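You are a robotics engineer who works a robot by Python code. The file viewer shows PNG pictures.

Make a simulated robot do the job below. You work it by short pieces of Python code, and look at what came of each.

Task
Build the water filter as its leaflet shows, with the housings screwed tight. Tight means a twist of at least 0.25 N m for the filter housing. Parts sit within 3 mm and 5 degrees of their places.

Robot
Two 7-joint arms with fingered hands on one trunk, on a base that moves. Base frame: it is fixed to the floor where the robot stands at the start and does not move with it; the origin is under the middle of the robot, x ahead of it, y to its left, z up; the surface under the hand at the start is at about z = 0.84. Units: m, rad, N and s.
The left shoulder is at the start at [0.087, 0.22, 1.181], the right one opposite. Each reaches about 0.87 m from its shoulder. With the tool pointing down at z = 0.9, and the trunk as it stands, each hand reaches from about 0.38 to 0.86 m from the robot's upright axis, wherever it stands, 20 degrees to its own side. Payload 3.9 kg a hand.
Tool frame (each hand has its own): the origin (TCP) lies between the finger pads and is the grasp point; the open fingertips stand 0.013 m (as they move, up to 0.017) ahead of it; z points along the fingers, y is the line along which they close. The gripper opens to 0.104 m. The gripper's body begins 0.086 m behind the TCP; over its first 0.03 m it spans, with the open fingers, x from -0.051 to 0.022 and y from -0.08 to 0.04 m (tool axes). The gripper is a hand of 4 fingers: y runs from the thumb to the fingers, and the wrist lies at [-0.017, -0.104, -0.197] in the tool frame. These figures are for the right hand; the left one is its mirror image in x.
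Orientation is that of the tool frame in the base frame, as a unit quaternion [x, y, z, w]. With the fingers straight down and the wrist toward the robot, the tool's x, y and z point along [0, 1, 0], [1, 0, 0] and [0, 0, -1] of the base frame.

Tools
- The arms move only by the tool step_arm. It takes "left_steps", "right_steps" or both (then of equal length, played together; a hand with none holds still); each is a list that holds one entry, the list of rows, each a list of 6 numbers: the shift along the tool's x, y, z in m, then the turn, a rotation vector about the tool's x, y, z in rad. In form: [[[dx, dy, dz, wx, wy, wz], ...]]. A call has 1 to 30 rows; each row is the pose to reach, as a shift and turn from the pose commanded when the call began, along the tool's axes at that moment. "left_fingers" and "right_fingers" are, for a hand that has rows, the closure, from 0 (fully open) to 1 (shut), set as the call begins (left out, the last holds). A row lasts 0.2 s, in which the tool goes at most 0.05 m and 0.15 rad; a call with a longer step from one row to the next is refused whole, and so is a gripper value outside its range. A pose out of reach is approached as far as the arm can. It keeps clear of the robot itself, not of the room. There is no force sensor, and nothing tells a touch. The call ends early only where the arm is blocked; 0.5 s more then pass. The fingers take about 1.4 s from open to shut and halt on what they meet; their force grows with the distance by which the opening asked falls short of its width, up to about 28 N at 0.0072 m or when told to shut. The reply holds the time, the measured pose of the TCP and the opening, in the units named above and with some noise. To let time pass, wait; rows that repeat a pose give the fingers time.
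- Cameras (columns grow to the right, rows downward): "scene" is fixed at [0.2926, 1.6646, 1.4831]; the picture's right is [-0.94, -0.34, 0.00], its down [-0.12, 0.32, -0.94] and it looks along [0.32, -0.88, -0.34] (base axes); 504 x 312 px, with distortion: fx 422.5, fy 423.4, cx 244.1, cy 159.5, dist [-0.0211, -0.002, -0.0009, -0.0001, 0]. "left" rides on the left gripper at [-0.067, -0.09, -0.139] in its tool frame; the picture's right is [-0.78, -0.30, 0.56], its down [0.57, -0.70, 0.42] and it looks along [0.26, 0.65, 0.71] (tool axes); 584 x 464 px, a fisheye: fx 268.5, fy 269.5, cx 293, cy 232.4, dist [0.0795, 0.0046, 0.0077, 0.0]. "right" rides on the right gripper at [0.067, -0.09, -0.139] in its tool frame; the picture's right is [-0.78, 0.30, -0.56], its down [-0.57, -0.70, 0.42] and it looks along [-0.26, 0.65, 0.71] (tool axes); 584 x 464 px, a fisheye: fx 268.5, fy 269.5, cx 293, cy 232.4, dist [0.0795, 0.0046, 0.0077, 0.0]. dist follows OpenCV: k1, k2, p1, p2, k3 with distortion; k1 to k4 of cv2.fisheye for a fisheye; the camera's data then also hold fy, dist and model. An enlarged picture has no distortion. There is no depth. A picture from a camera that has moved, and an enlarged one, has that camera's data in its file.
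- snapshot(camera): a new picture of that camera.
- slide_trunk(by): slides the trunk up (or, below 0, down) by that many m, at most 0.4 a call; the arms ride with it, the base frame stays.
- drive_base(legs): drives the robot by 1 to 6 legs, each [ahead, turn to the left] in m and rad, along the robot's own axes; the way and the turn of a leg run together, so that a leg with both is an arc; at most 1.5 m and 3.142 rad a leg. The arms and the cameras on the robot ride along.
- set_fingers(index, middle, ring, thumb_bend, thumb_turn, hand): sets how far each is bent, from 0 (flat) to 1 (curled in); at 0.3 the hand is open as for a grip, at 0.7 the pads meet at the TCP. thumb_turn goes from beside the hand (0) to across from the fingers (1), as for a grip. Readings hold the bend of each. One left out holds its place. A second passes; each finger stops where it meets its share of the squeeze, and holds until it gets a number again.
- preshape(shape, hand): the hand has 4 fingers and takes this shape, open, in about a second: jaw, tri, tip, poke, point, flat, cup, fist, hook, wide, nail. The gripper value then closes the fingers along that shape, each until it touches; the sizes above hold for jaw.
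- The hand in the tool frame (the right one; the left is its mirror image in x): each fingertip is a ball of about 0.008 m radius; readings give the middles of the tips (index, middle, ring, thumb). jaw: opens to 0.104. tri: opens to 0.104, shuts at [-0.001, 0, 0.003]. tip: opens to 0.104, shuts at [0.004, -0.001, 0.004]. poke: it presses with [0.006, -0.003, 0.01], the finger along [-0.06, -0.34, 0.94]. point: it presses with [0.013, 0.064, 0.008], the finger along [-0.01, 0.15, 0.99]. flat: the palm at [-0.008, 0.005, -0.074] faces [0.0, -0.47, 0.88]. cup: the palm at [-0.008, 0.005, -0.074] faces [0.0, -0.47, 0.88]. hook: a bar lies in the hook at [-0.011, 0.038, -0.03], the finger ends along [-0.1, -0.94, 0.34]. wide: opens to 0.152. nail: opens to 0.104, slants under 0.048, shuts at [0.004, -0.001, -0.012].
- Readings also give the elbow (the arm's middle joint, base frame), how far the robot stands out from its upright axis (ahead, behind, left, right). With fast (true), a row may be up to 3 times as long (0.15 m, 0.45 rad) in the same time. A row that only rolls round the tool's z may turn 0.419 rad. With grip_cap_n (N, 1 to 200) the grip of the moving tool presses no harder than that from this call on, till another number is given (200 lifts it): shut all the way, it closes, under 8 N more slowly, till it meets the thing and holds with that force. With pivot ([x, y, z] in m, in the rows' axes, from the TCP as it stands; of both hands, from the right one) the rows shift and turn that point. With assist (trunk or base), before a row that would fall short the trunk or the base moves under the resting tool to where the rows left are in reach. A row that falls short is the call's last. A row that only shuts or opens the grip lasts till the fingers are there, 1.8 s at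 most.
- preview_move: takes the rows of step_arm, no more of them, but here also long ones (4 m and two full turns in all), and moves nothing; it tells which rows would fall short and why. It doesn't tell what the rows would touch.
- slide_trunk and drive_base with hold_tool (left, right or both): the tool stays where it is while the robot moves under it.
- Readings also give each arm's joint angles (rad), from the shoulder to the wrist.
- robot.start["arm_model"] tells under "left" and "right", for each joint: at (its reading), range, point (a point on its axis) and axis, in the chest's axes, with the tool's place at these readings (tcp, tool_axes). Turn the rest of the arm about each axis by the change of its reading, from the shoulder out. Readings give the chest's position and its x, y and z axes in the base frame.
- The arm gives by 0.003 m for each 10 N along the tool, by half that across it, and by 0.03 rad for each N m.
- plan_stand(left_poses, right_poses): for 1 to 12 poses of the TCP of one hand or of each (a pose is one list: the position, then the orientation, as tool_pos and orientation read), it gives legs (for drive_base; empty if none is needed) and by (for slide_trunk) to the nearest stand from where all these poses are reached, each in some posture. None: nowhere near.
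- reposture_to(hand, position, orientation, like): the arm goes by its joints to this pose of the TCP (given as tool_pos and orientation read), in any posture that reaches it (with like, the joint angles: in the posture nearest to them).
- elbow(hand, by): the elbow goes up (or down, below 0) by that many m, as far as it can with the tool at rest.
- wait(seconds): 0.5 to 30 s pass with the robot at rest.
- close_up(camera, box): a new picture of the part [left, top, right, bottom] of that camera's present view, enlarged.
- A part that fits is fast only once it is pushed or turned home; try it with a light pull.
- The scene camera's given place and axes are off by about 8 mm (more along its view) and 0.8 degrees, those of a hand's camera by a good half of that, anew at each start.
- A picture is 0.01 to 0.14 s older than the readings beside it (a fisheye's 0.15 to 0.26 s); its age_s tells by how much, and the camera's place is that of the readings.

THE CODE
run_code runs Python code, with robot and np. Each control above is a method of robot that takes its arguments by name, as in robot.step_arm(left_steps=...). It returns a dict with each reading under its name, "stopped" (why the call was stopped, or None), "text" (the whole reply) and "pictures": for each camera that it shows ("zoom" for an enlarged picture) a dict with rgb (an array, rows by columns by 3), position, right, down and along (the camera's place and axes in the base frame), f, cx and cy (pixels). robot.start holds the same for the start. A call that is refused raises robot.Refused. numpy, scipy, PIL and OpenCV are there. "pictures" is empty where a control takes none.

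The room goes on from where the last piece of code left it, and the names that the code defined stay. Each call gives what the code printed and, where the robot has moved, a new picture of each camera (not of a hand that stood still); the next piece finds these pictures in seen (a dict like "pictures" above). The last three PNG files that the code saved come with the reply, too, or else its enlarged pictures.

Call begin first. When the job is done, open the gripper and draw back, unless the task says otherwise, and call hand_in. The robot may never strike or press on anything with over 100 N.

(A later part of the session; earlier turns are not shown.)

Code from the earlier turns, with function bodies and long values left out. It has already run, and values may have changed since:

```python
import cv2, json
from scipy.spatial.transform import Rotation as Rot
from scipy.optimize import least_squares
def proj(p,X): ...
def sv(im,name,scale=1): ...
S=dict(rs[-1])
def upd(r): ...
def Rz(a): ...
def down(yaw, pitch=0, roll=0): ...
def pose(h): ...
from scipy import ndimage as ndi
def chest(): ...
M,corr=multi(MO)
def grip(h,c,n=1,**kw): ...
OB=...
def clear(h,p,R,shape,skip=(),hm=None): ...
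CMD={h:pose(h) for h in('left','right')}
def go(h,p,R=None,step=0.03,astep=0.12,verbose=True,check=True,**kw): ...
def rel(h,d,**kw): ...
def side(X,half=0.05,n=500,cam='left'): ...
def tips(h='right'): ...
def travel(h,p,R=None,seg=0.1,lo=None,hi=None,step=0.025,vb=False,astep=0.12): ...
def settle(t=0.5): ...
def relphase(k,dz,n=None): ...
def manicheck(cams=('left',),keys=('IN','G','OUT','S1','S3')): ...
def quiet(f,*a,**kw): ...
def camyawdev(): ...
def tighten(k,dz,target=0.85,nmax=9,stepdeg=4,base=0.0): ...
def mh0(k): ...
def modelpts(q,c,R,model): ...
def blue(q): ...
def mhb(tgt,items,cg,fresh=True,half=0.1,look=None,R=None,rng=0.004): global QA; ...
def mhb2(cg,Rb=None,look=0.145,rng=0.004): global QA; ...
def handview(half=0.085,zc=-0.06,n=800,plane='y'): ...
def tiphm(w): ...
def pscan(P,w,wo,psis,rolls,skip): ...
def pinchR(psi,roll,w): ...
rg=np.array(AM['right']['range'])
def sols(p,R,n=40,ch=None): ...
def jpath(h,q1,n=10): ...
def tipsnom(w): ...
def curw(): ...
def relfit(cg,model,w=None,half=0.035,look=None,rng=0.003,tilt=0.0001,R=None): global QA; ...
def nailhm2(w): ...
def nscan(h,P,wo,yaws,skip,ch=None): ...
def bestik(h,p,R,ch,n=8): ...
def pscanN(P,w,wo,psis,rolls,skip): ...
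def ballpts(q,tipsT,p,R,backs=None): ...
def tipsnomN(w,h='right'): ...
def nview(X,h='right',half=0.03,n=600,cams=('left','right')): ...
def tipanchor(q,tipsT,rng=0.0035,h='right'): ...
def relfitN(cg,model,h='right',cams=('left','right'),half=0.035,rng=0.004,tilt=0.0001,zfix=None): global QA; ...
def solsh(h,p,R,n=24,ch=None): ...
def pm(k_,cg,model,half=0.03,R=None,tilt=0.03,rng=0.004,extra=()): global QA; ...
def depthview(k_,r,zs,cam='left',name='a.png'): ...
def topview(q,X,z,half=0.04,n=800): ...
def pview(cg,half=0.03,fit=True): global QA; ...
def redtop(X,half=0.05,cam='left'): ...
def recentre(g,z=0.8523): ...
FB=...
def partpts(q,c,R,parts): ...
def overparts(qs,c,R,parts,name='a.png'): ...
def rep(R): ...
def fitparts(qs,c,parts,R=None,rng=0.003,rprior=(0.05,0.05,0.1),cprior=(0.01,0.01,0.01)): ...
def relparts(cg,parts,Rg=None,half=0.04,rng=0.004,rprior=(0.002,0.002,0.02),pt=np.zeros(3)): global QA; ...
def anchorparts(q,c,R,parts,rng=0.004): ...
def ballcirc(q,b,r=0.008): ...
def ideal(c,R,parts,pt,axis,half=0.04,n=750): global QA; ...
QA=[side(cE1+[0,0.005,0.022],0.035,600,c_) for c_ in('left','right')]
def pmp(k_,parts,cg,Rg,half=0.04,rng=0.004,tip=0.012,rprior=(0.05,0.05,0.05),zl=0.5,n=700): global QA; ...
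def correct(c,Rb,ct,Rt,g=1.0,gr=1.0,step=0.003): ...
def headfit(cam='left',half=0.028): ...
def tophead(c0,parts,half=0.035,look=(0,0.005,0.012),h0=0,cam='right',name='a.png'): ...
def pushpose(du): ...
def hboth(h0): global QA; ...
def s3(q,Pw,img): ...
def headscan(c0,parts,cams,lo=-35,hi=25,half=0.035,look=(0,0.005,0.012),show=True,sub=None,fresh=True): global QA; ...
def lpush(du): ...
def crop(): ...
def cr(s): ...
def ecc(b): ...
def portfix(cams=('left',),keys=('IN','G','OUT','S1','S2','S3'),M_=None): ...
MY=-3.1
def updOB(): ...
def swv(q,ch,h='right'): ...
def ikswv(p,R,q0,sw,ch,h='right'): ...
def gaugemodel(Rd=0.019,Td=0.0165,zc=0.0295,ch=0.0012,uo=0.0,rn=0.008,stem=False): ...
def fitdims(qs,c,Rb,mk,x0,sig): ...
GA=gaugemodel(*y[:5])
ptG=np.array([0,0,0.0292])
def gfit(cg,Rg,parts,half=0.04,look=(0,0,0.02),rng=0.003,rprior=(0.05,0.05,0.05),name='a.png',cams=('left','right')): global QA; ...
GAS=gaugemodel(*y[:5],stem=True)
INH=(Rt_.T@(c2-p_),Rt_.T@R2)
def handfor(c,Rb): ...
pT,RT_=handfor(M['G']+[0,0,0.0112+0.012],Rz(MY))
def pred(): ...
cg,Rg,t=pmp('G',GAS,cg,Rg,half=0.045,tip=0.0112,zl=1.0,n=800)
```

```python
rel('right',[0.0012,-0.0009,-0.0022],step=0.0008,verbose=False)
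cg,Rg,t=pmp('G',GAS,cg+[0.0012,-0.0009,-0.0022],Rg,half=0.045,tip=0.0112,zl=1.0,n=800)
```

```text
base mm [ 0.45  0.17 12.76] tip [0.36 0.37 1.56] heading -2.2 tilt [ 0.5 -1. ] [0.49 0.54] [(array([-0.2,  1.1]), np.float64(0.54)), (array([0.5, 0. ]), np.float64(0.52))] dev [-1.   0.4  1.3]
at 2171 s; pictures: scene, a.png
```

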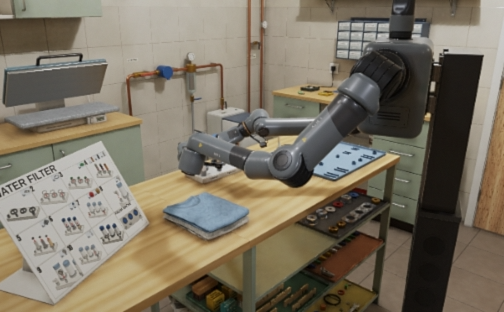

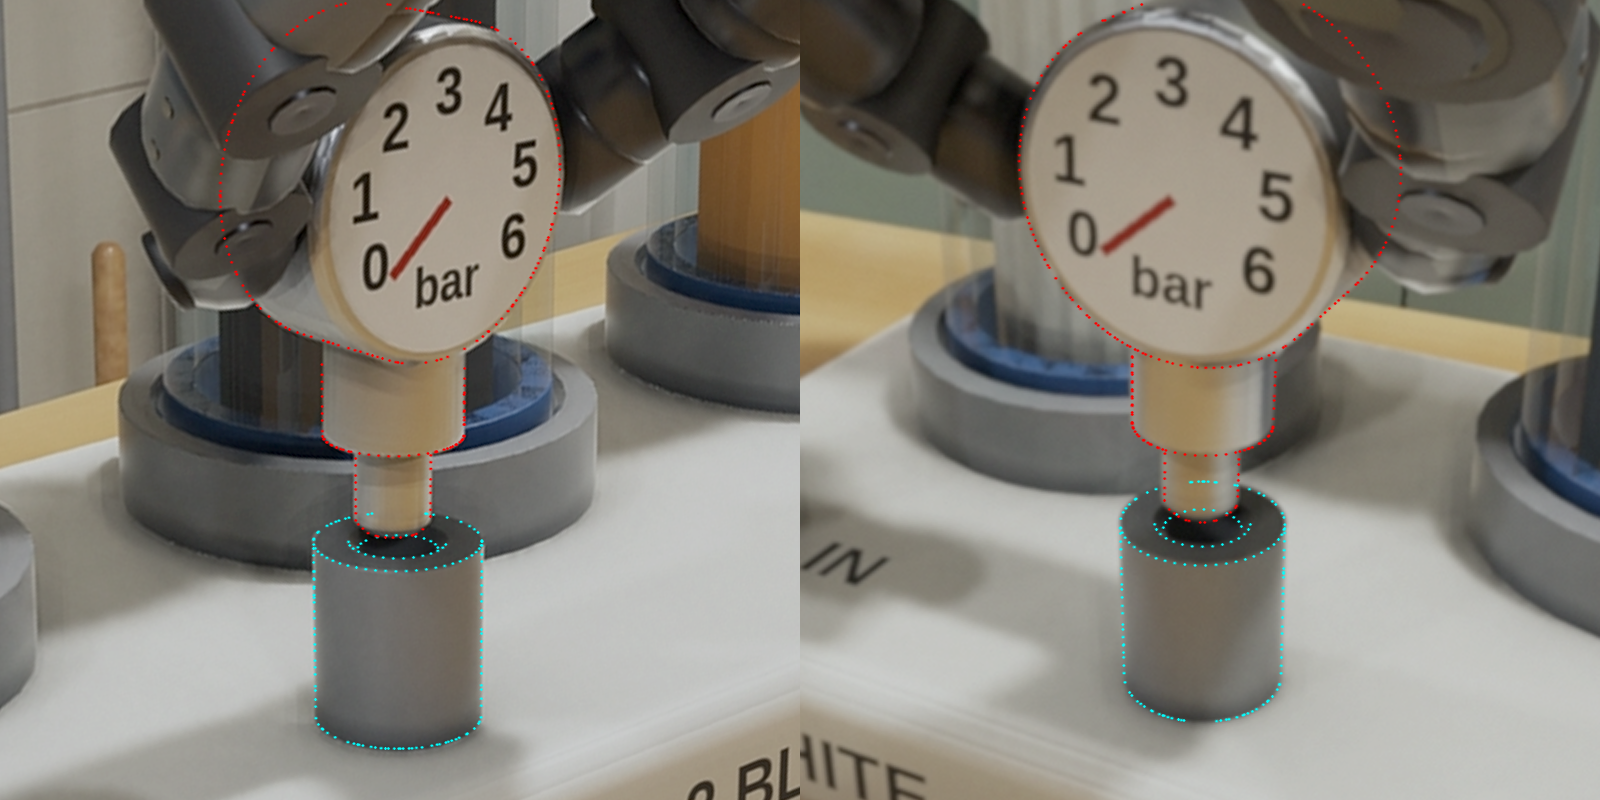

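```python
def facehead(qs,c,Rb,show=None):
    g=np.linspace(-0.0148,0.0148,120); Y,Zz=np.meshgrid(-g,-g); m=(Y**2+Zz**2<0.0148**2)
    G_=[ndi.gaussian_filter(cv2.cvtColor(q['rgb'],cv2.COLOR_RGB2GRAY).astype(float),1.8) for q in qs]
    fc=c+Rb@np.array([-0.00815,0,0.0292])
    def rect(i,x):
        Rr=Rot.from_rotvec([0,x[1],x[0]]).as_matrix()@Rb
        P=fc+Rb@np.array([x[2],0,0])+np.stack([0*Y,Y,Zz],-1).reshape(-1,3)@Rr.T
        if i==1: P=P+[0,0,x[3]]
        uv=proj(qs[i],P); a=ndi.map_coordinates(G_[i],[uv[:,1],uv[:,0]],order=1).reshape(Y.shape)
        a=a/(ndi.gaussian_filter(a*m,12)/ndi.gaussian_filter(m*1.0,12)); return (a-a[m].mean())/a[m].std()
    s=least_squares(lambda x:(rect(0,x)-rect(1,x))[m],np.zeros(4),x_scale=[0.01,0.01,1e-4,1e-4],diff_step=None,jac='3-point')
    x=s.x; Rr=Rot.from_rotvec([0,x[1],x[0]]).as_matrix()@Rb; h=np.degrees(np.arctan2(Rr[1,0],Rr[0,0]))
    if show: sv(cv2.resize((np.hstack([rect(0,x),rect(1,x),rect(0,x)-rect(1,x)])*40+128).clip(0,255).astype(np.uint8),None,fx=3,fy=3)[...,None].repeat(3,2),show)
    print('face heading %.2f'%h,'pitch %.2f'%np.degrees(np.arcsin(-Rr[2,0])),(x[2:]*1000).round(2),'rms',np.sqrt((s.fun**2).mean()).round(2)); return h
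facehead(QA,cg,Rg,'b.png')
rel('right',[-0.0002,-0.0002,-0.0045],step=0.0009,verbose=False)
cg,Rg,t=pmp('G',GA,cg+[0,0,-0.0045],Rg,half=0.045,tip=0.0112,zl=1.6,n=800)
facehead(QA,cg,Rg)
```

```text
face heading -2.87 pitch 0.02 [-0.44  0.68] rms 0.15
base mm [ 0.15 -0.11  6.84] tip [ 0.15  0.28 -4.36] heading -2.2 tilt [-0. -2.] [0.49 0.49] [(array([-0.1,  1. ]), np.float64(0.58)), (array([0.1, 0.8]), np.float64(0.5))] dev [-1.4 -1.1  0.7]
face heading -1.51 pitch 0.02 [-0.24  0.46] rms 0.17
at 2173 s; pictures: scene, right, b.png, a.png
```

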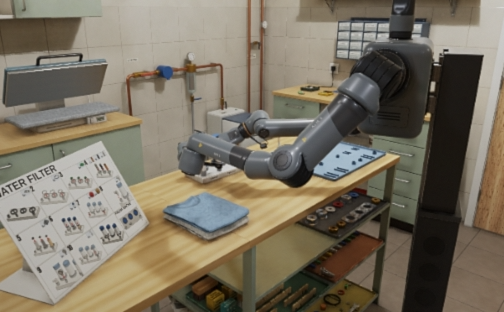

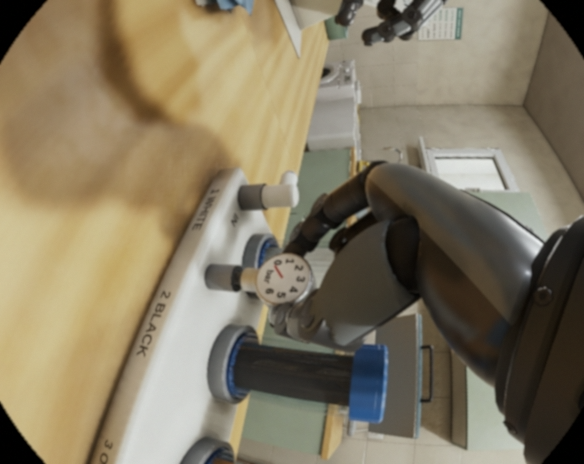

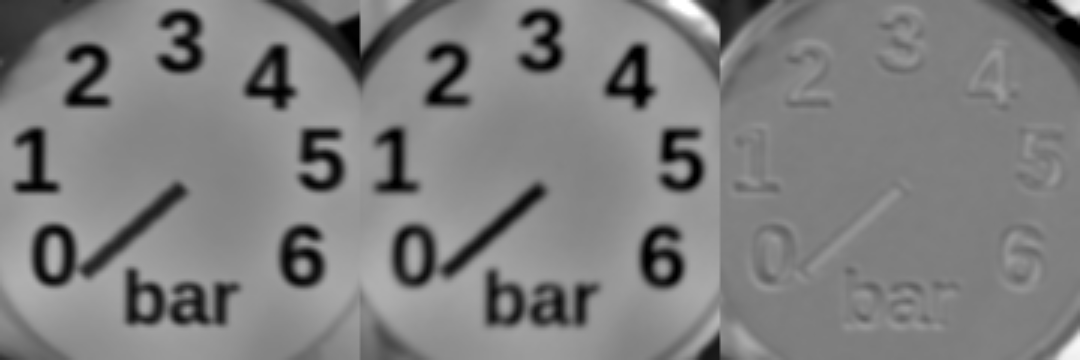

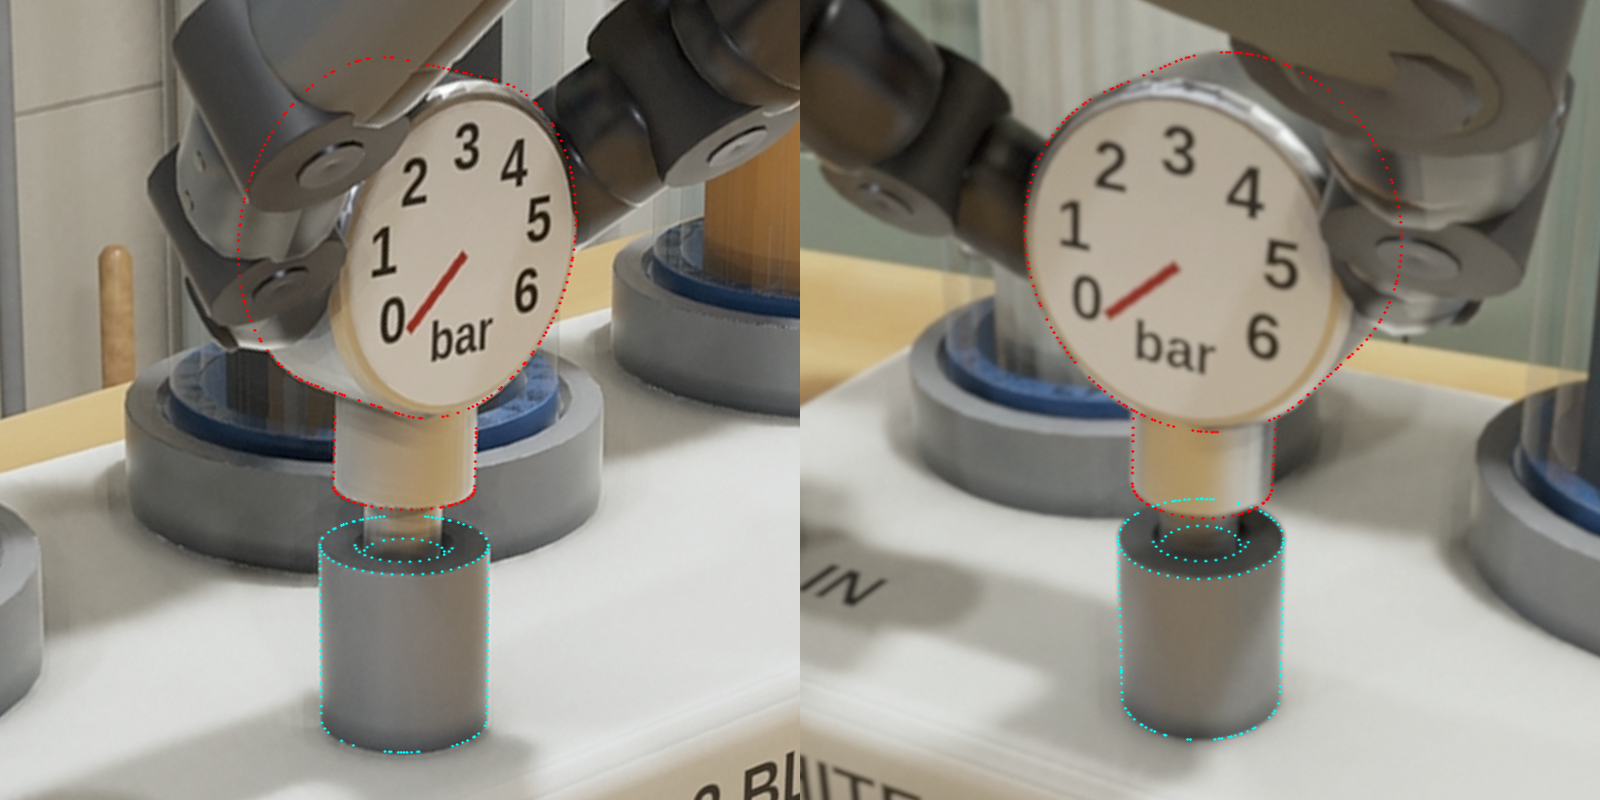

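```python
p_,R_=CMD['right']; ax=M['G']; Q=Rz(-1.0)
go('right',ax+Q@(p_-ax)+[0.0002,0.0006,-0.0035],Q@R_,step=0.0009,verbose=False)
cg,Rg,t=pmp('G',GA,cg+[0,0,-0.0035],Q@Rg,half=0.045,tip=0.0112,zl=3,n=800)
facehead(QA,cg,Rg)
```

```text
base mm [0.22 0.11 4.2 ] tip [-0.03  0.37 -7.  ] heading -3.2 tilt [ 1.3 -1.3] [0.44 0.53] [(array([-0.2,  0.9]), np.float64(0.5)), (array([-0.6, -0.9]), np.float64(0.49))] dev [-0.4 -1.3  1.3]
face heading -1.96 pitch 1.05 [-0.29  0.82] rms 0.21
at 2175 s; pictures: scene, a.png
```

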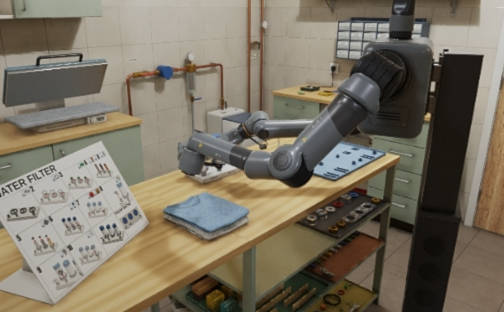

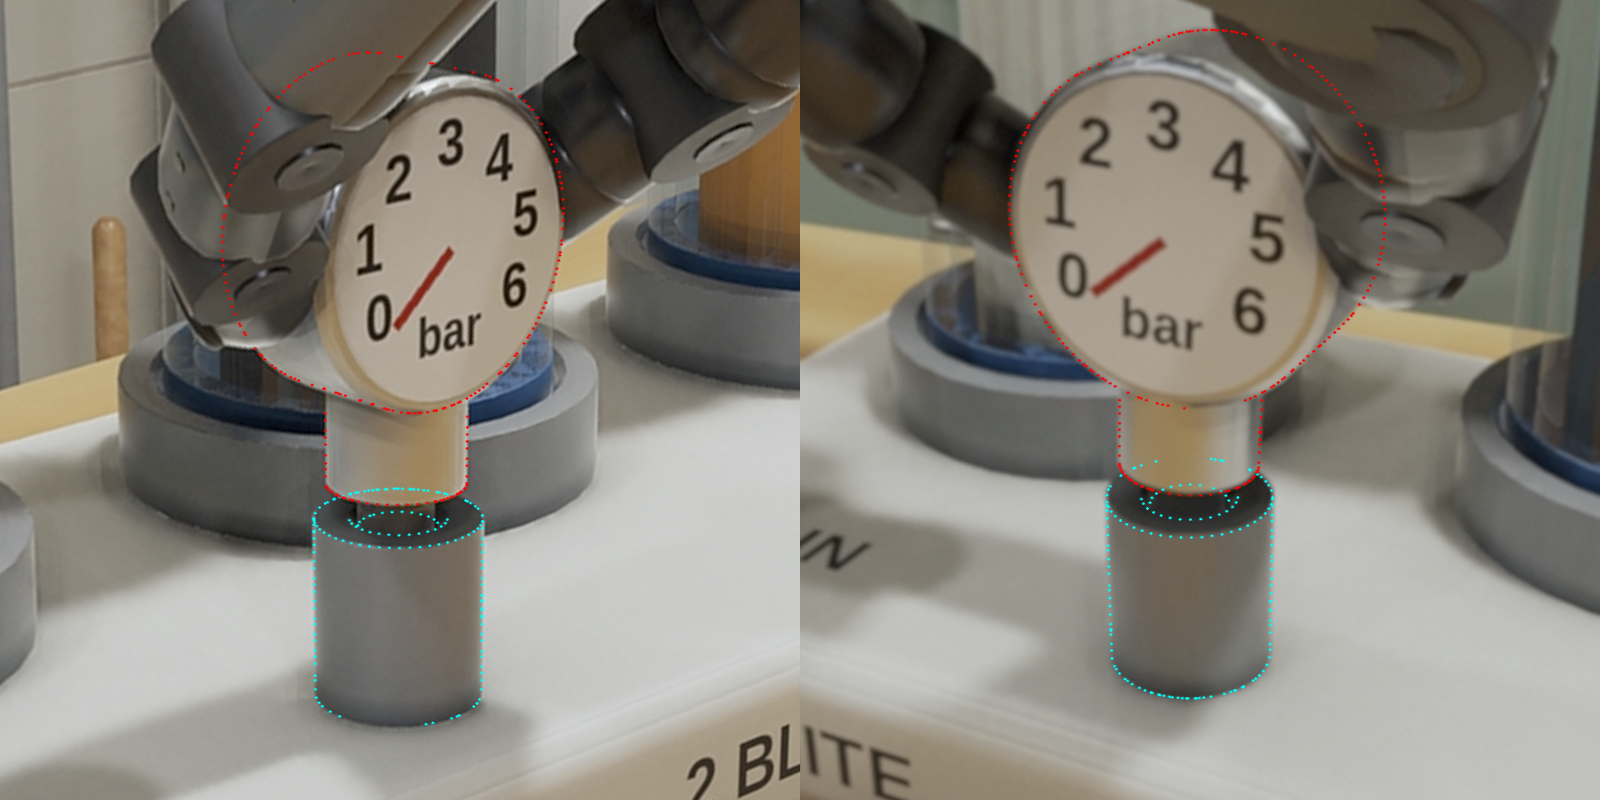

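```python
p_,R_=CMD['right']; Q=Rz(-0.5)
go('right',ax+Q@(p_-ax)+[-0.0005,0.0004,-0.0042],Q@R_,step=0.0008,verbose=False)
cg,Rg,t=pmp('G',GA,cg+[0,0,-0.004],Q@Rg,half=0.045,tip=0.0112,zl=1,n=800)
QA=[side(cg+[0,0,0.02],0.04,800,c_) for c_ in('left','right')]
facehead(QA,cg,Rg)
```

```text
base mm [-0.04  0.46  0.22] tip [ -0.22   0.5  -10.98] heading -0.6 tilt [ 0.9 -0.2] [0.43 0.59] [(array([-0.6,  1.1]), np.float64(0.46)), (array([ 0.1, -0.7]), np.float64(0.4))] dev [-1.2  1.1  3. ]
face heading -3.39 pitch -0.05 [-0.06  1.92] rms 0.13
at 2177 s; pictures: scene, right, a.png
```

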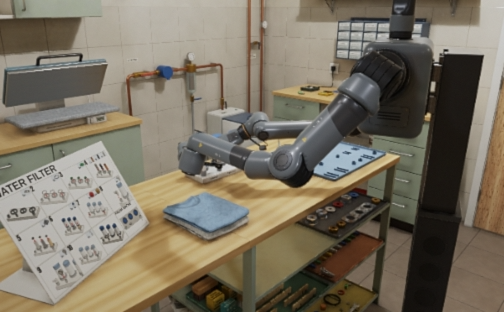

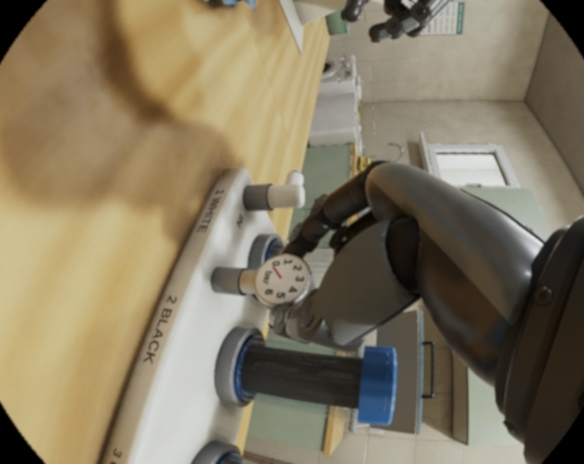

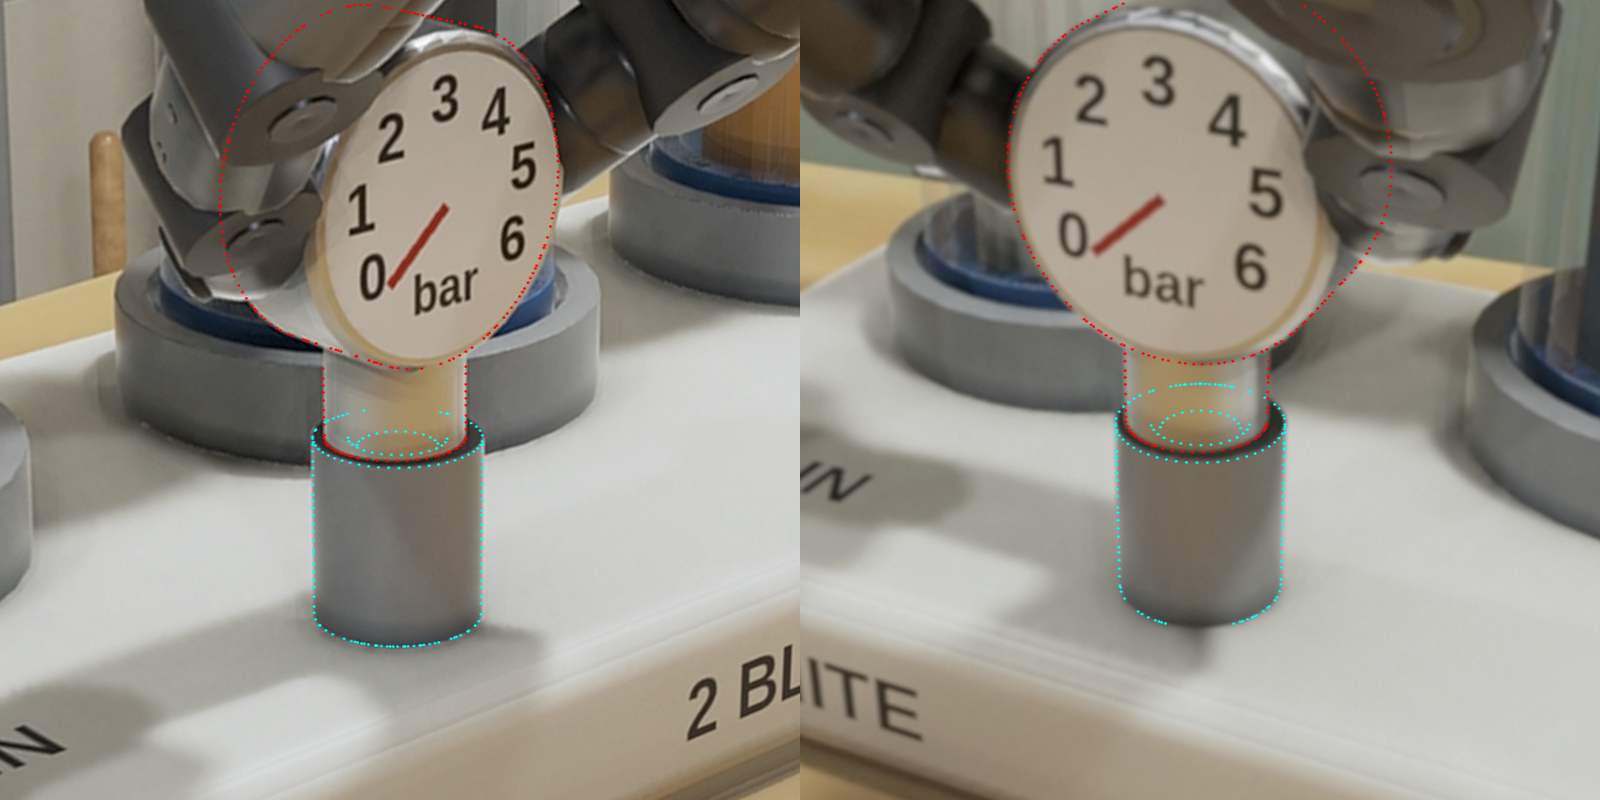

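```python
rel('right',[0,0,0.0008],step=0.0008,verbose=False)
grip('right',0.60,3,grip_cap_n=5)
grip('right',0.48,2,grip_cap_n=5)
cG=M['G']+[0,0,0.0002]
cg,Rg,t=pmp('G',GA,cG,Rz(-3),half=0.05,tip=0.0112,zl=1,n=800)
QA=[side(cg+[0,0,0.02],0.04,800,c_) for c_ in('left','right')]
facehead(QA,cg,Rg); print(((tips()[[0,3]]-cG-ptG)*1000).round(1))
```

```text
base mm [-0.1   0.44  0.06] tip [ -0.12   0.4  -11.14] heading -3.4 tilt [0.1 0.2] [0.55 0.6 ] [(array([-0.8,  1.3]), np.float64(0.48)), (array([ 0.1, -0.5]), np.float64(0.37))] dev [-1.   1.2  2. ]
face heading -3.42 pitch 0.05 [0.51 1.82] rms 0.13
[[  2.9  38.4   1.6]
 [ -3.3 -31.7   3. ]]
at 2181 s; pictures: scene, right, a.png
```

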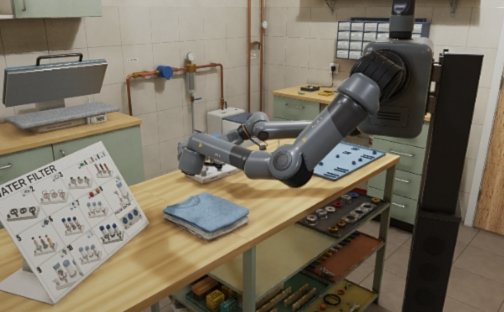

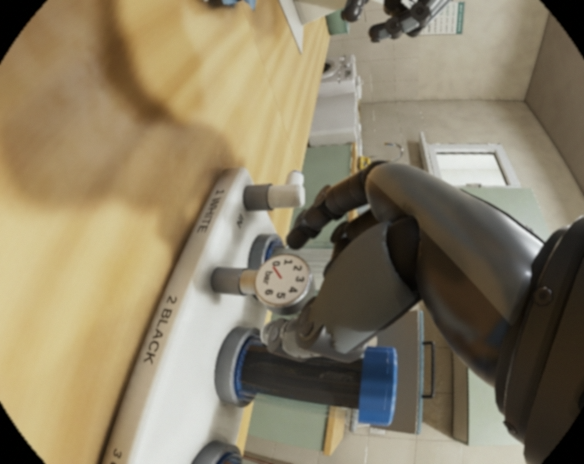

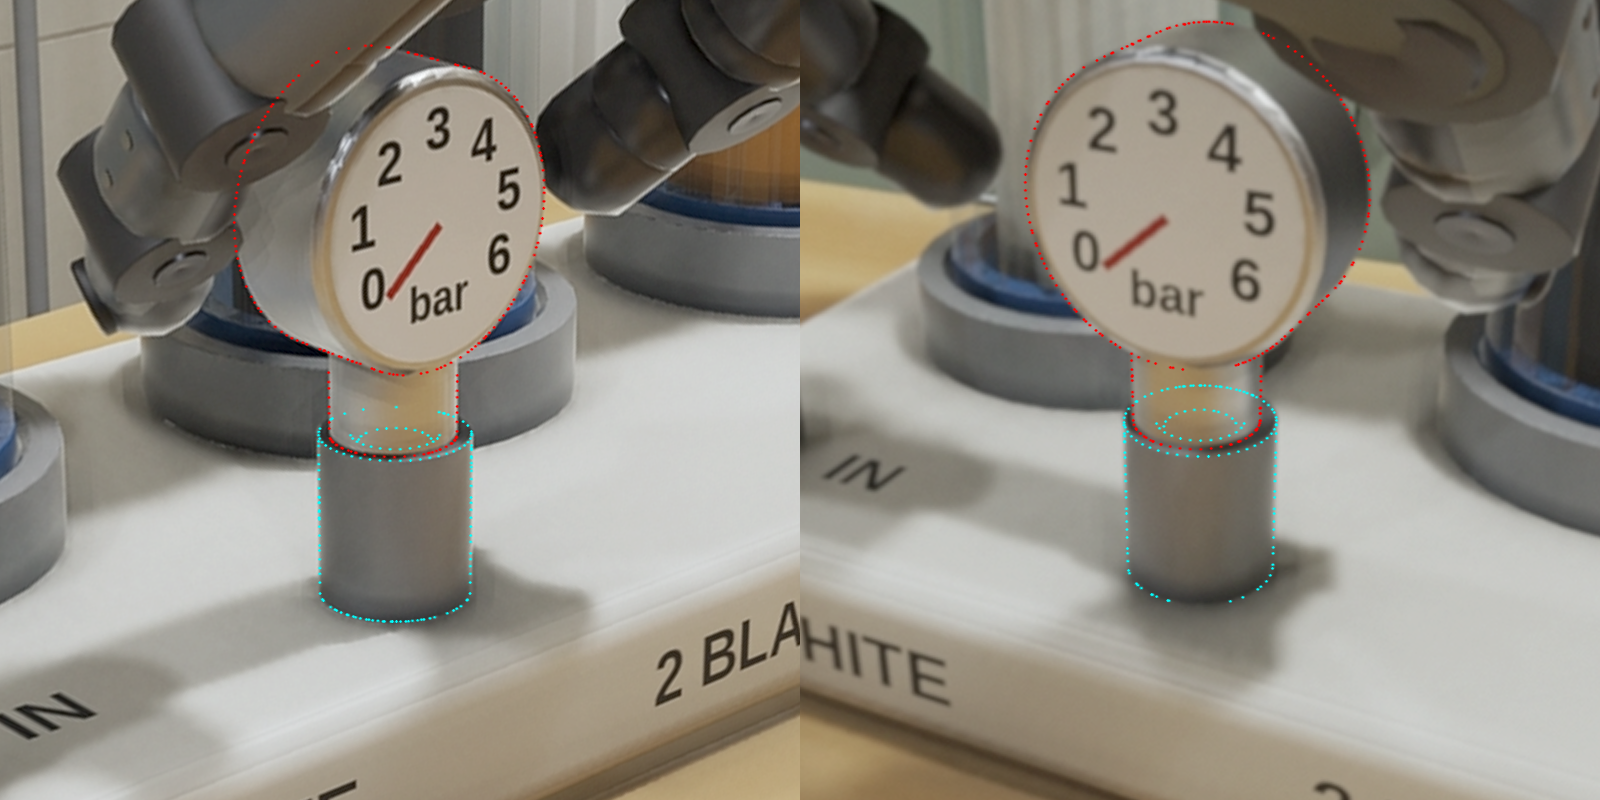

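```python
rel('right',[0,-0.002,0.001],step=0.001,verbose=False)
Rr=CMD['right'][1]
rel('right',-Rr[:,2]*0.03,step=0.005)
rel('right',-Rr[:,2]*0.03,step=0.01)
OB['gauge']=[(cG[0],cG[1]+s,0.011,0.938) for s in(-0.009,0.009)]
cg,Rg,t=pmp('G',GA,cG,Rz(-3),half=0.05,tip=0.0112,zl=1,n=800)
QA=[side(cg+[0,0,0.02],0.04,800,c_) for c_ in('left','right')]
facehead(QA,cg,Rg)
print(FB); print(OB['faucet'])
```

```text
right cmd [0.767  0.5468 0.9481] dev mm [-1.1 -1.   0.8] deg [ 0.1  -0.07  0.15] elbow z 1.0858
right cmd [0.747  0.5488 0.9704] dev mm [-1.4 -0.4  0.9] deg [ 0.1  -0.07  0.15] elbow z 1.0805
base mm [-0.14  0.45  0.08] tip [ -0.11   0.4  -11.12] heading -3.0 tilt [-0.2  0.3] [0.73 0.55] [(array([-0.5,  1.3]), np.float64(0.5)), (array([-0.8,  0.3]), np.float64(0.45))] dev [-1.4 -0.3  0.7]
face heading -3.35 pitch 0.05 [-0.08  0.62] rms 0.15
{'prof': [(0.0, 0.0), (0.011, 0.0), (0.011, 0.031), (0.0085, 0.034), (0.0045, 0.034), (0.0045, 0.08), (0.0, 0.08)], 'creases': [(0.011, 0.012, 'near'), (0.011, 0.031, 'near')], 'zhi': 0.075}
[(0.7744, 0.1731, 0.011, 0.882), (0.7744, 0.1731, 0.0048, 0.976), (0.763, 0.1731, 0.0048, 0.976), (0.752, 0.1731, 0.0048, 0.976), (0.741, 0.1731, 0.0048, 0.976), (0.729, 0.1731, 0.0048, 0.976)]
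at 2185 s; pictures: scene, right, a.png
```

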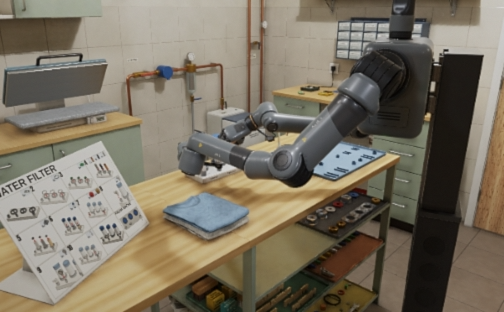

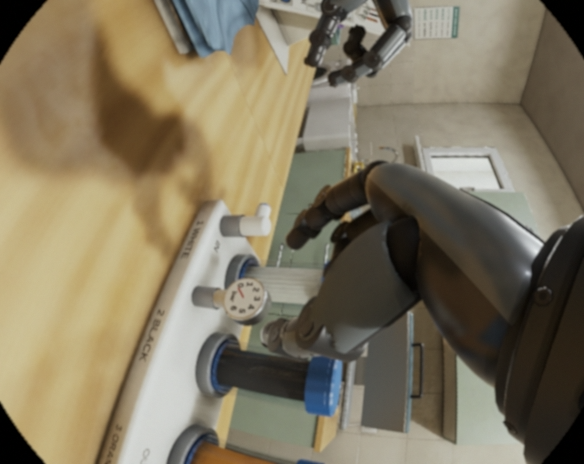

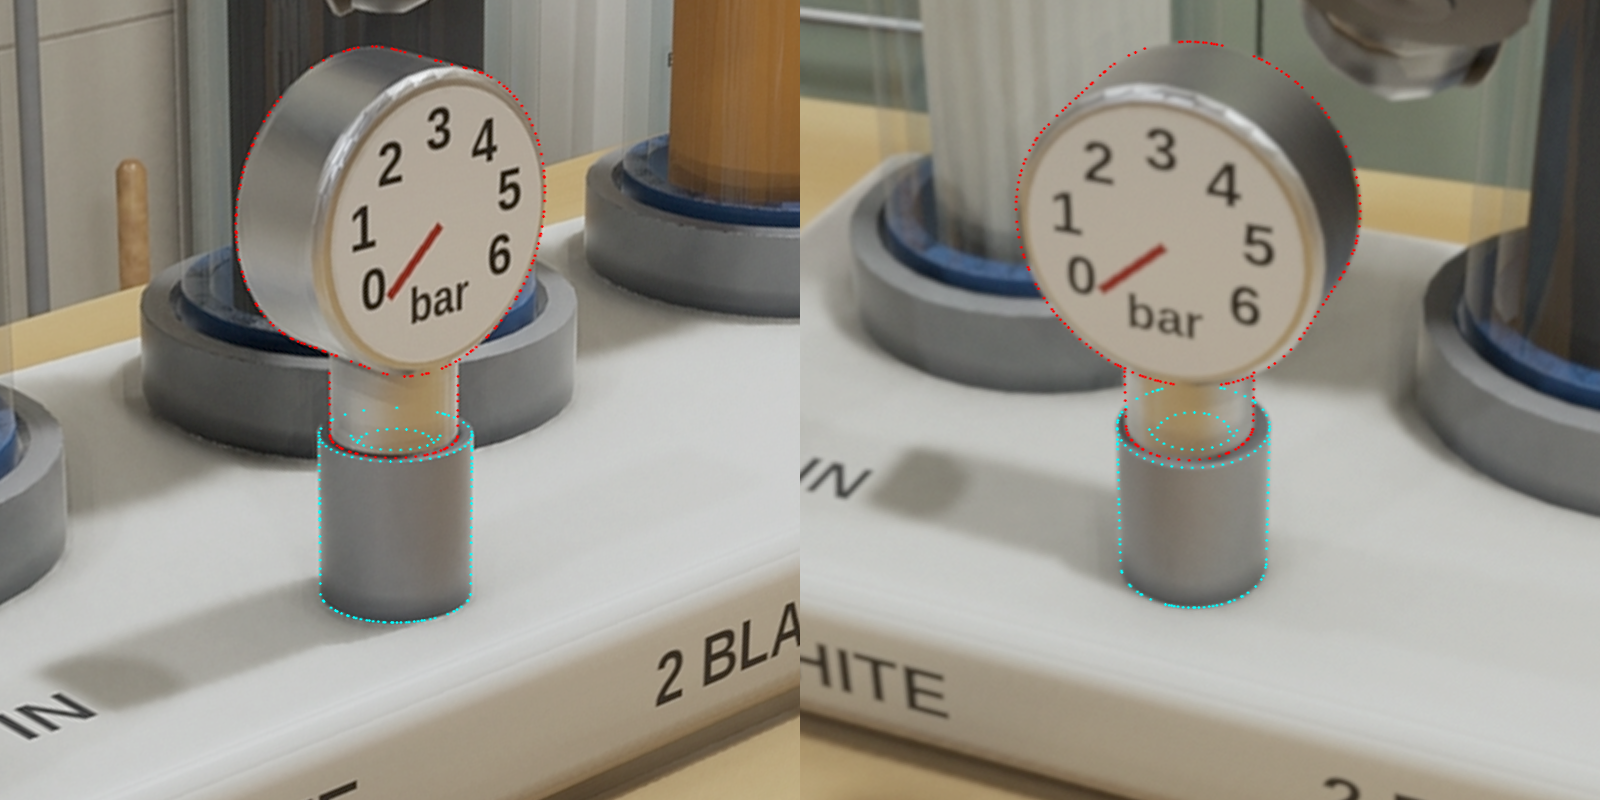

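```python
travel('right',[0.68,0.48,1.02],lo=35,hi=60)
travel('right',[0.66,0.30,1.02],lo=35,hi=60)
travel('right',[0.655,0.15,0.97],lo=35,hi=60)
travel('left',[0.66,0.70,1.04],down(-42,42))
travel('left',[0.66,0.52,1.02],down(-60,42))
travel('left',[0.68,0.42,0.98],down(-65,42),vb=True)
settle()
cF=np.array([0.7744,0.1731,0.8438])
qs=[side(cF+[-0.02,0,0.068],0.08,900,c_) for c_ in('right','left')]
sv(np.hstack([q['rgb'] for q in qs]),'a.png'); print([q['position'] for q in qs])
```

```text
right cmd [0.68 0.48 1.02] dev [-1.6 -1.1  2.5] [-0.02  0.02  0.11] q [ 0.1  0.8 -0.6  2.1  0.2 -0.8 -0.2] elbow z 1.1338 gap 0.0527
right cmd [0.66 0.3  1.02] dev [-0.5 -0.6  1.2] [-0.01 -0.08  0.11] q [-0.4  0.9  0.   2.3  0.8 -0.6 -0.8] elbow z 1.1724 gap 0.0527
right cmd [0.655 0.15  0.97 ] dev [-1.8 -0.2  1.5] [-0.01 -0.08  0.11] q [-0.6  0.8  0.4  2.   1.5 -0.7 -1.6] elbow z 1.1725 gap 0.0527
left cmd [0.66 0.7  1.04] dev [-0.6  1.3  1.4] [ 0.24  0.12 -0.11] q [ 0.5  0.6 -0.5  1.6  1.7 -0.6 -1. ] elbow z 1.1307 gap 0.015
left cmd [0.66 0.52 1.02] dev [-0.3  1.9  2.7] [ 0.01 -0.07  0.04] q [ 0.6  0.3 -0.7  1.4  1.7 -0.7 -1.1] elbow z 1.127 gap 0.015
[0.2567 0.771  1.1234] [0.696, 0.159, -0.684, 1.25, 1.726, -0.716, -1.192] (0.1919, 'elbow')
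[0.2853 0.7244 1.1431] [0.791, -0.005, -0.667, 0.986, 1.791, -0.744, -1.363] (0.1527, 'gauge')
left cmd [0.68 0.42 0.98] dev [2.1 1.  2. ] [ 0.01 -0.25 -0.18] q [ 0.8 -0.  -0.7  1.   1.8 -0.7 -1.4] elbow z 1.1431 gap 0.015
[array([0.4964, 0.084 , 1.0206]), array([0.5598, 0.5337, 1.0233])]
at 2202 s; pictures: scene, right, left, a.png
```

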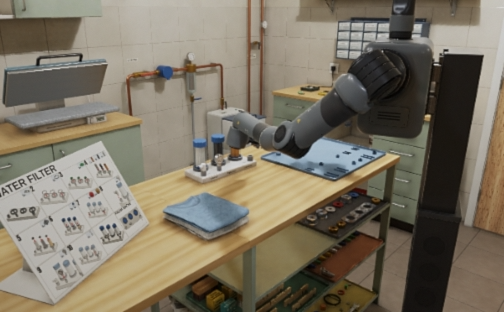

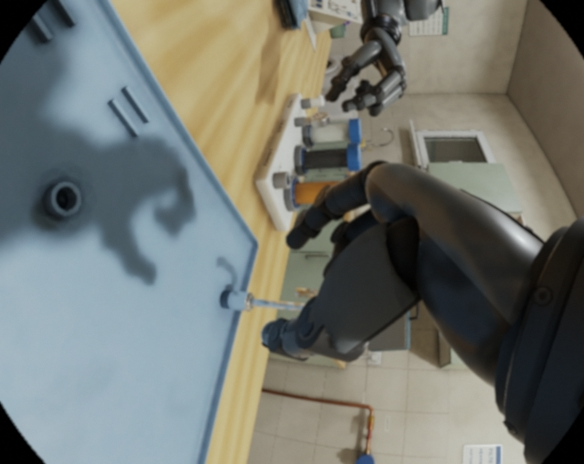

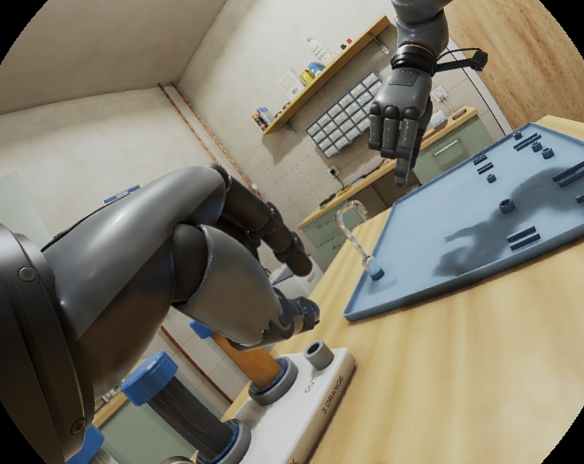

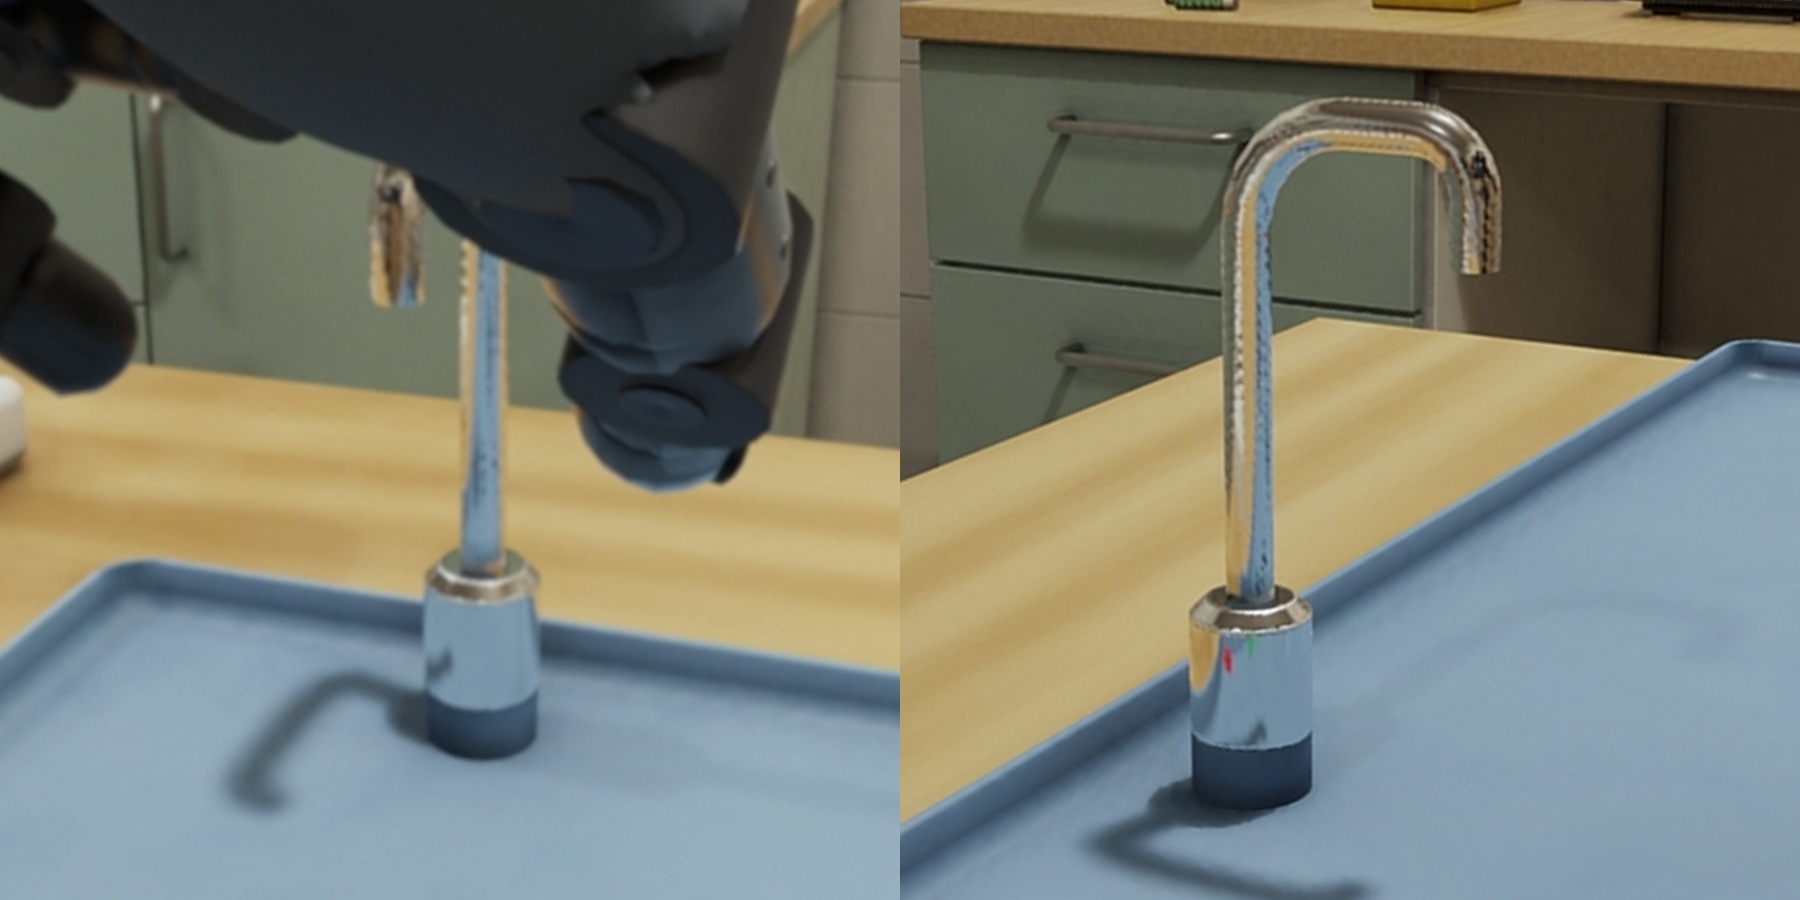

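```python
travel('right',[0.64,0.15,1.03],lo=35,hi=60)
r=upd(robot.preshape(shape='tri',hand='right'))
TRI={}
for c_ in (0.5,0.7,0.8,0.88,0.94):
    grip('right',c_,2,grip_cap_n=20); settle(); TRI[c_]=np.array(S['right_fingertips']); print(c_,S['right_finger_gap'],(TRI[c_]*1000).round(1).tolist())
grip('right',0.7,2)
ch=chest(); q=np.array(S['right_joint angles'])
for sw in (30,45,60):
    for P in ([0.752,0.173,0.968],[0.752,0.173,1.04],[0.752,0.37,1.05],[0.752,0.37,1.0]):
        q,e,el=ikswv(np.array(P),down(90),q,sw,ch); print(sw,q.round(2),round(e,3),el.round(2),np.minimum(q-rg[:,0],rg[:,1]-q).min().round(2))
```

```text
right cmd [0.64 0.15 1.03] dev [-1.4  0.5  3.3] [-0.11 -0.09  0.07] q [-0.5  0.6  0.6  2.2  1.3 -1.  -1.5] elbow z 1.1271 gap 0.0527
0.5 0.0517 [[10.0, 34.3, 3.2], [-10.8, 33.7, 3.8], [-29.7, -7.3, -53.5], [0.0, -34.8, 3.0]]
0.7 0.0305 [[9.1, 22.7, 3.1], [-10.9, 22.8, 4.4], [-29.8, -7.2, -53.2], [0.4, -23.8, 2.6]]
0.8 0.0201 [[8.3, 18.8, 3.8], [-10.3, 18.3, 4.2], [-30.2, -7.2, -54.2], [-0.8, -19.6, 2.8]]
0.88 0.0123 [[7.9, 13.8, 4.3], [-10.5, 14.4, 3.4], [-30.2, -7.2, -54.2], [0.0, -16.0, 3.1]]
0.94 0.0059 [[8.0, 11.0, 3.5], [-11.1, 11.0, 4.0], [-30.0, -7.3, -53.7], [-0.3, -11.7, 2.9]]
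30 [ 0.52  0.78  0.19  0.95  1.24 -1.7  -1.53] 0.0 [0.43 0.15 1.18] 0.3
30 [ 0.52  0.84  0.24  1.11  1.28 -1.83 -1.39] 0.0 [0.43 0.14 1.19] 0.18
30 [ 0.57  0.64  0.02  1.4   1.22 -1.68 -1.  ] 0.0 [0.43 0.2  1.16] 0.33
30 [ 0.54  0.6  -0.01  1.33  1.18 -1.6  -1.09] 0.0 [0.43 0.2  1.15] 0.41
45 [ 0.5   0.89  0.02  0.96  1.43 -1.62 -1.51] 0.0 [0.42 0.13 1.2 ] 0.39
45 [ 0.49  0.96  0.08  1.12  1.47 -1.72 -1.37] 0.0 [0.42 0.11 1.21] 0.28
45 [ 0.57  0.8  -0.15  1.41  1.4  -1.54 -0.97] 0.0 [0.44 0.16 1.19] 0.46
45 [ 0.54  0.75 -0.18  1.34  1.37 -1.47 -1.05] 0.0 [0.43 0.17 1.17] 0.53
60 [ 0.51  0.99 -0.17  0.97  1.62 -1.53 -1.5 ] 0.0 [0.42 0.11 1.21] 0.48
60 [ 0.49  1.08 -0.1   1.12  1.66 -1.62 -1.37] 0.0 [0.42 0.1  1.23] 0.39
60 [ 0.61  0.95 -0.34  1.42  1.59 -1.41 -0.96] 0.0 [0.44 0.14 1.22] 0.6
60 [ 0.58  0.9  -0.38  1.35  1.55 -1.34 -1.03] 0.0 [0.44 0.15 1.2 ] 0.66
at 2216 s; pictures: scene, right
```

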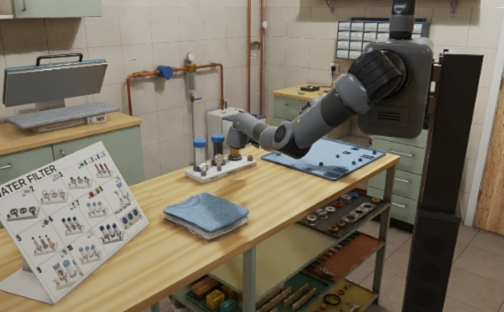

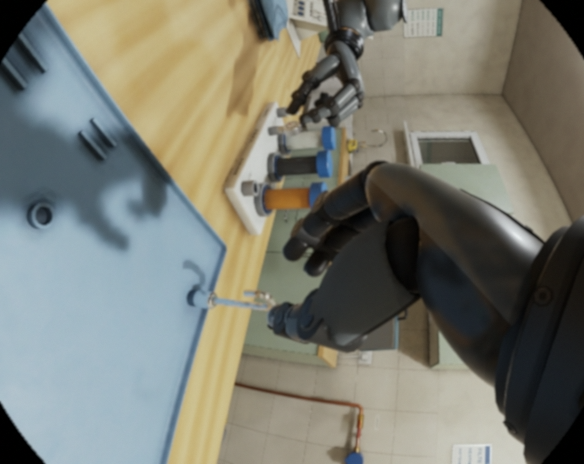

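```python
if 'modelpts_old' not in globals(): modelpts_old=modelpts
def modelpts(q,c,R,model):
    if 'tube' not in model: return modelpts_old(q,c,R,model)
    C,r=model['tube']; Tn=np.gradient(C,axis=0); Tn/=np.linalg.norm(Tn,axis=1)[:,None]
    cb=R.T@(q['position']-c); n=np.cross(Tn,cb-C); n/=np.linalg.norm(n,axis=1)[:,None]
    Pb=np.vstack([C+r*n,C-r*n]); nn=np.vstack([n,-n]); u0=proj(q,Pb@R.T+c); N=proj(q,(Pb+nn*1e-3)@R.T+c)-u0; N/=np.linalg.norm(N,axis=1)[:,None]
    H,W=q['rgb'].shape[:2]; k=(u0[:,0]>8)&(u0[:,0]<W-9)&(u0[:,1]>8)&(u0[:,1]<H-9)
    if 'keep' in model: k&=model['keep'](np.vstack([C,C]))
    return Pb[k],N[k]
def faucetmodel(rb=0.0114,hb=0.0232,H=0.1135,L=0.045,R1=0.016,R2=0.012,ze=0.086,rt=0.0045,stem=False,keep=None):
    base={'prof':[(0,-0.0115),(0.0065,-0.0115),(0.0076,-0.0104),(0.0076,0),(rb,0),(rb,hb),(rb-0.003,hb+0.003),(0,hb+0.003)],'creases':[(rb,0.0,'near'),(rb,hb,'near')],'zlo':(-0.013 if stem else -0.0005),'excl':(hb+0.001,1.0)}
    pts=[[0,0,z] for z in np.arange(hb+0.012,H-R1,0.0007)]
    pts+=[[-R1+R1*np.cos(a),0,H-R1+R1*np.sin(a)] for a in np.linspace(0,np.pi/2,36)]
    pts+=[[x,0,H] for x in np.linspace(-R1,-L+R2,24)[1:-1]]
    pts+=[[-L+R2-R2*np.sin(a),0,H-R2+R2*np.cos(a)] for a in np.linspace(0,np.pi/2,28)]
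    pts+=[[-L,0,z] for z in np.linspace(H-R2,ze,24)[1:]]
    tube={'tube':(np.array(pts),rt)}
    if keep is not None: tube['keep']=keep
    return [(base,np.zeros(3),np.eye(3)),(tube,np.zeros(3),np.eye(3))]
travel('right',[0.69,0.17,1.06],down(90),lo=48,hi=68,vb=True)
settle()
cF0=np.array([0.7744,0.1731,0.8555]); FA=faucetmodel()
qs=[side(cF0+[-0.02,0,0.056],0.075,900,c_) for c_ in('right','left')]
c,Rb,inl=fitparts(qs,cF0,FA[:1],None,0.006,(0.001,0.001,0.001)); print(c,inl); overparts(qs,c,np.eye(3),FA)
```

```text
[0.2508 0.0326 1.1884] [-0.309, 0.977, 0.45, 1.908, 1.564, -1.257, -1.292] (0.2478, 'faucet')
[0.3519 0.0525 1.2271] [0.147, 1.141, 0.143, 1.492, 1.733, -1.609, -1.225] (0.2418, 'faucet')
right cmd [0.69 0.17 1.06] dev [-0.6 -2.3  1.2] [-0.11 -0.02 -0.04] q [ 0.1  1.1  0.1  1.5  1.7 -1.6 -1.2] elbow z 1.2271 gap 0.0303
[0.7751 0.1738 0.8554] [0.64 0.75]
at 2220 s; pictures: scene, right, a.png
```

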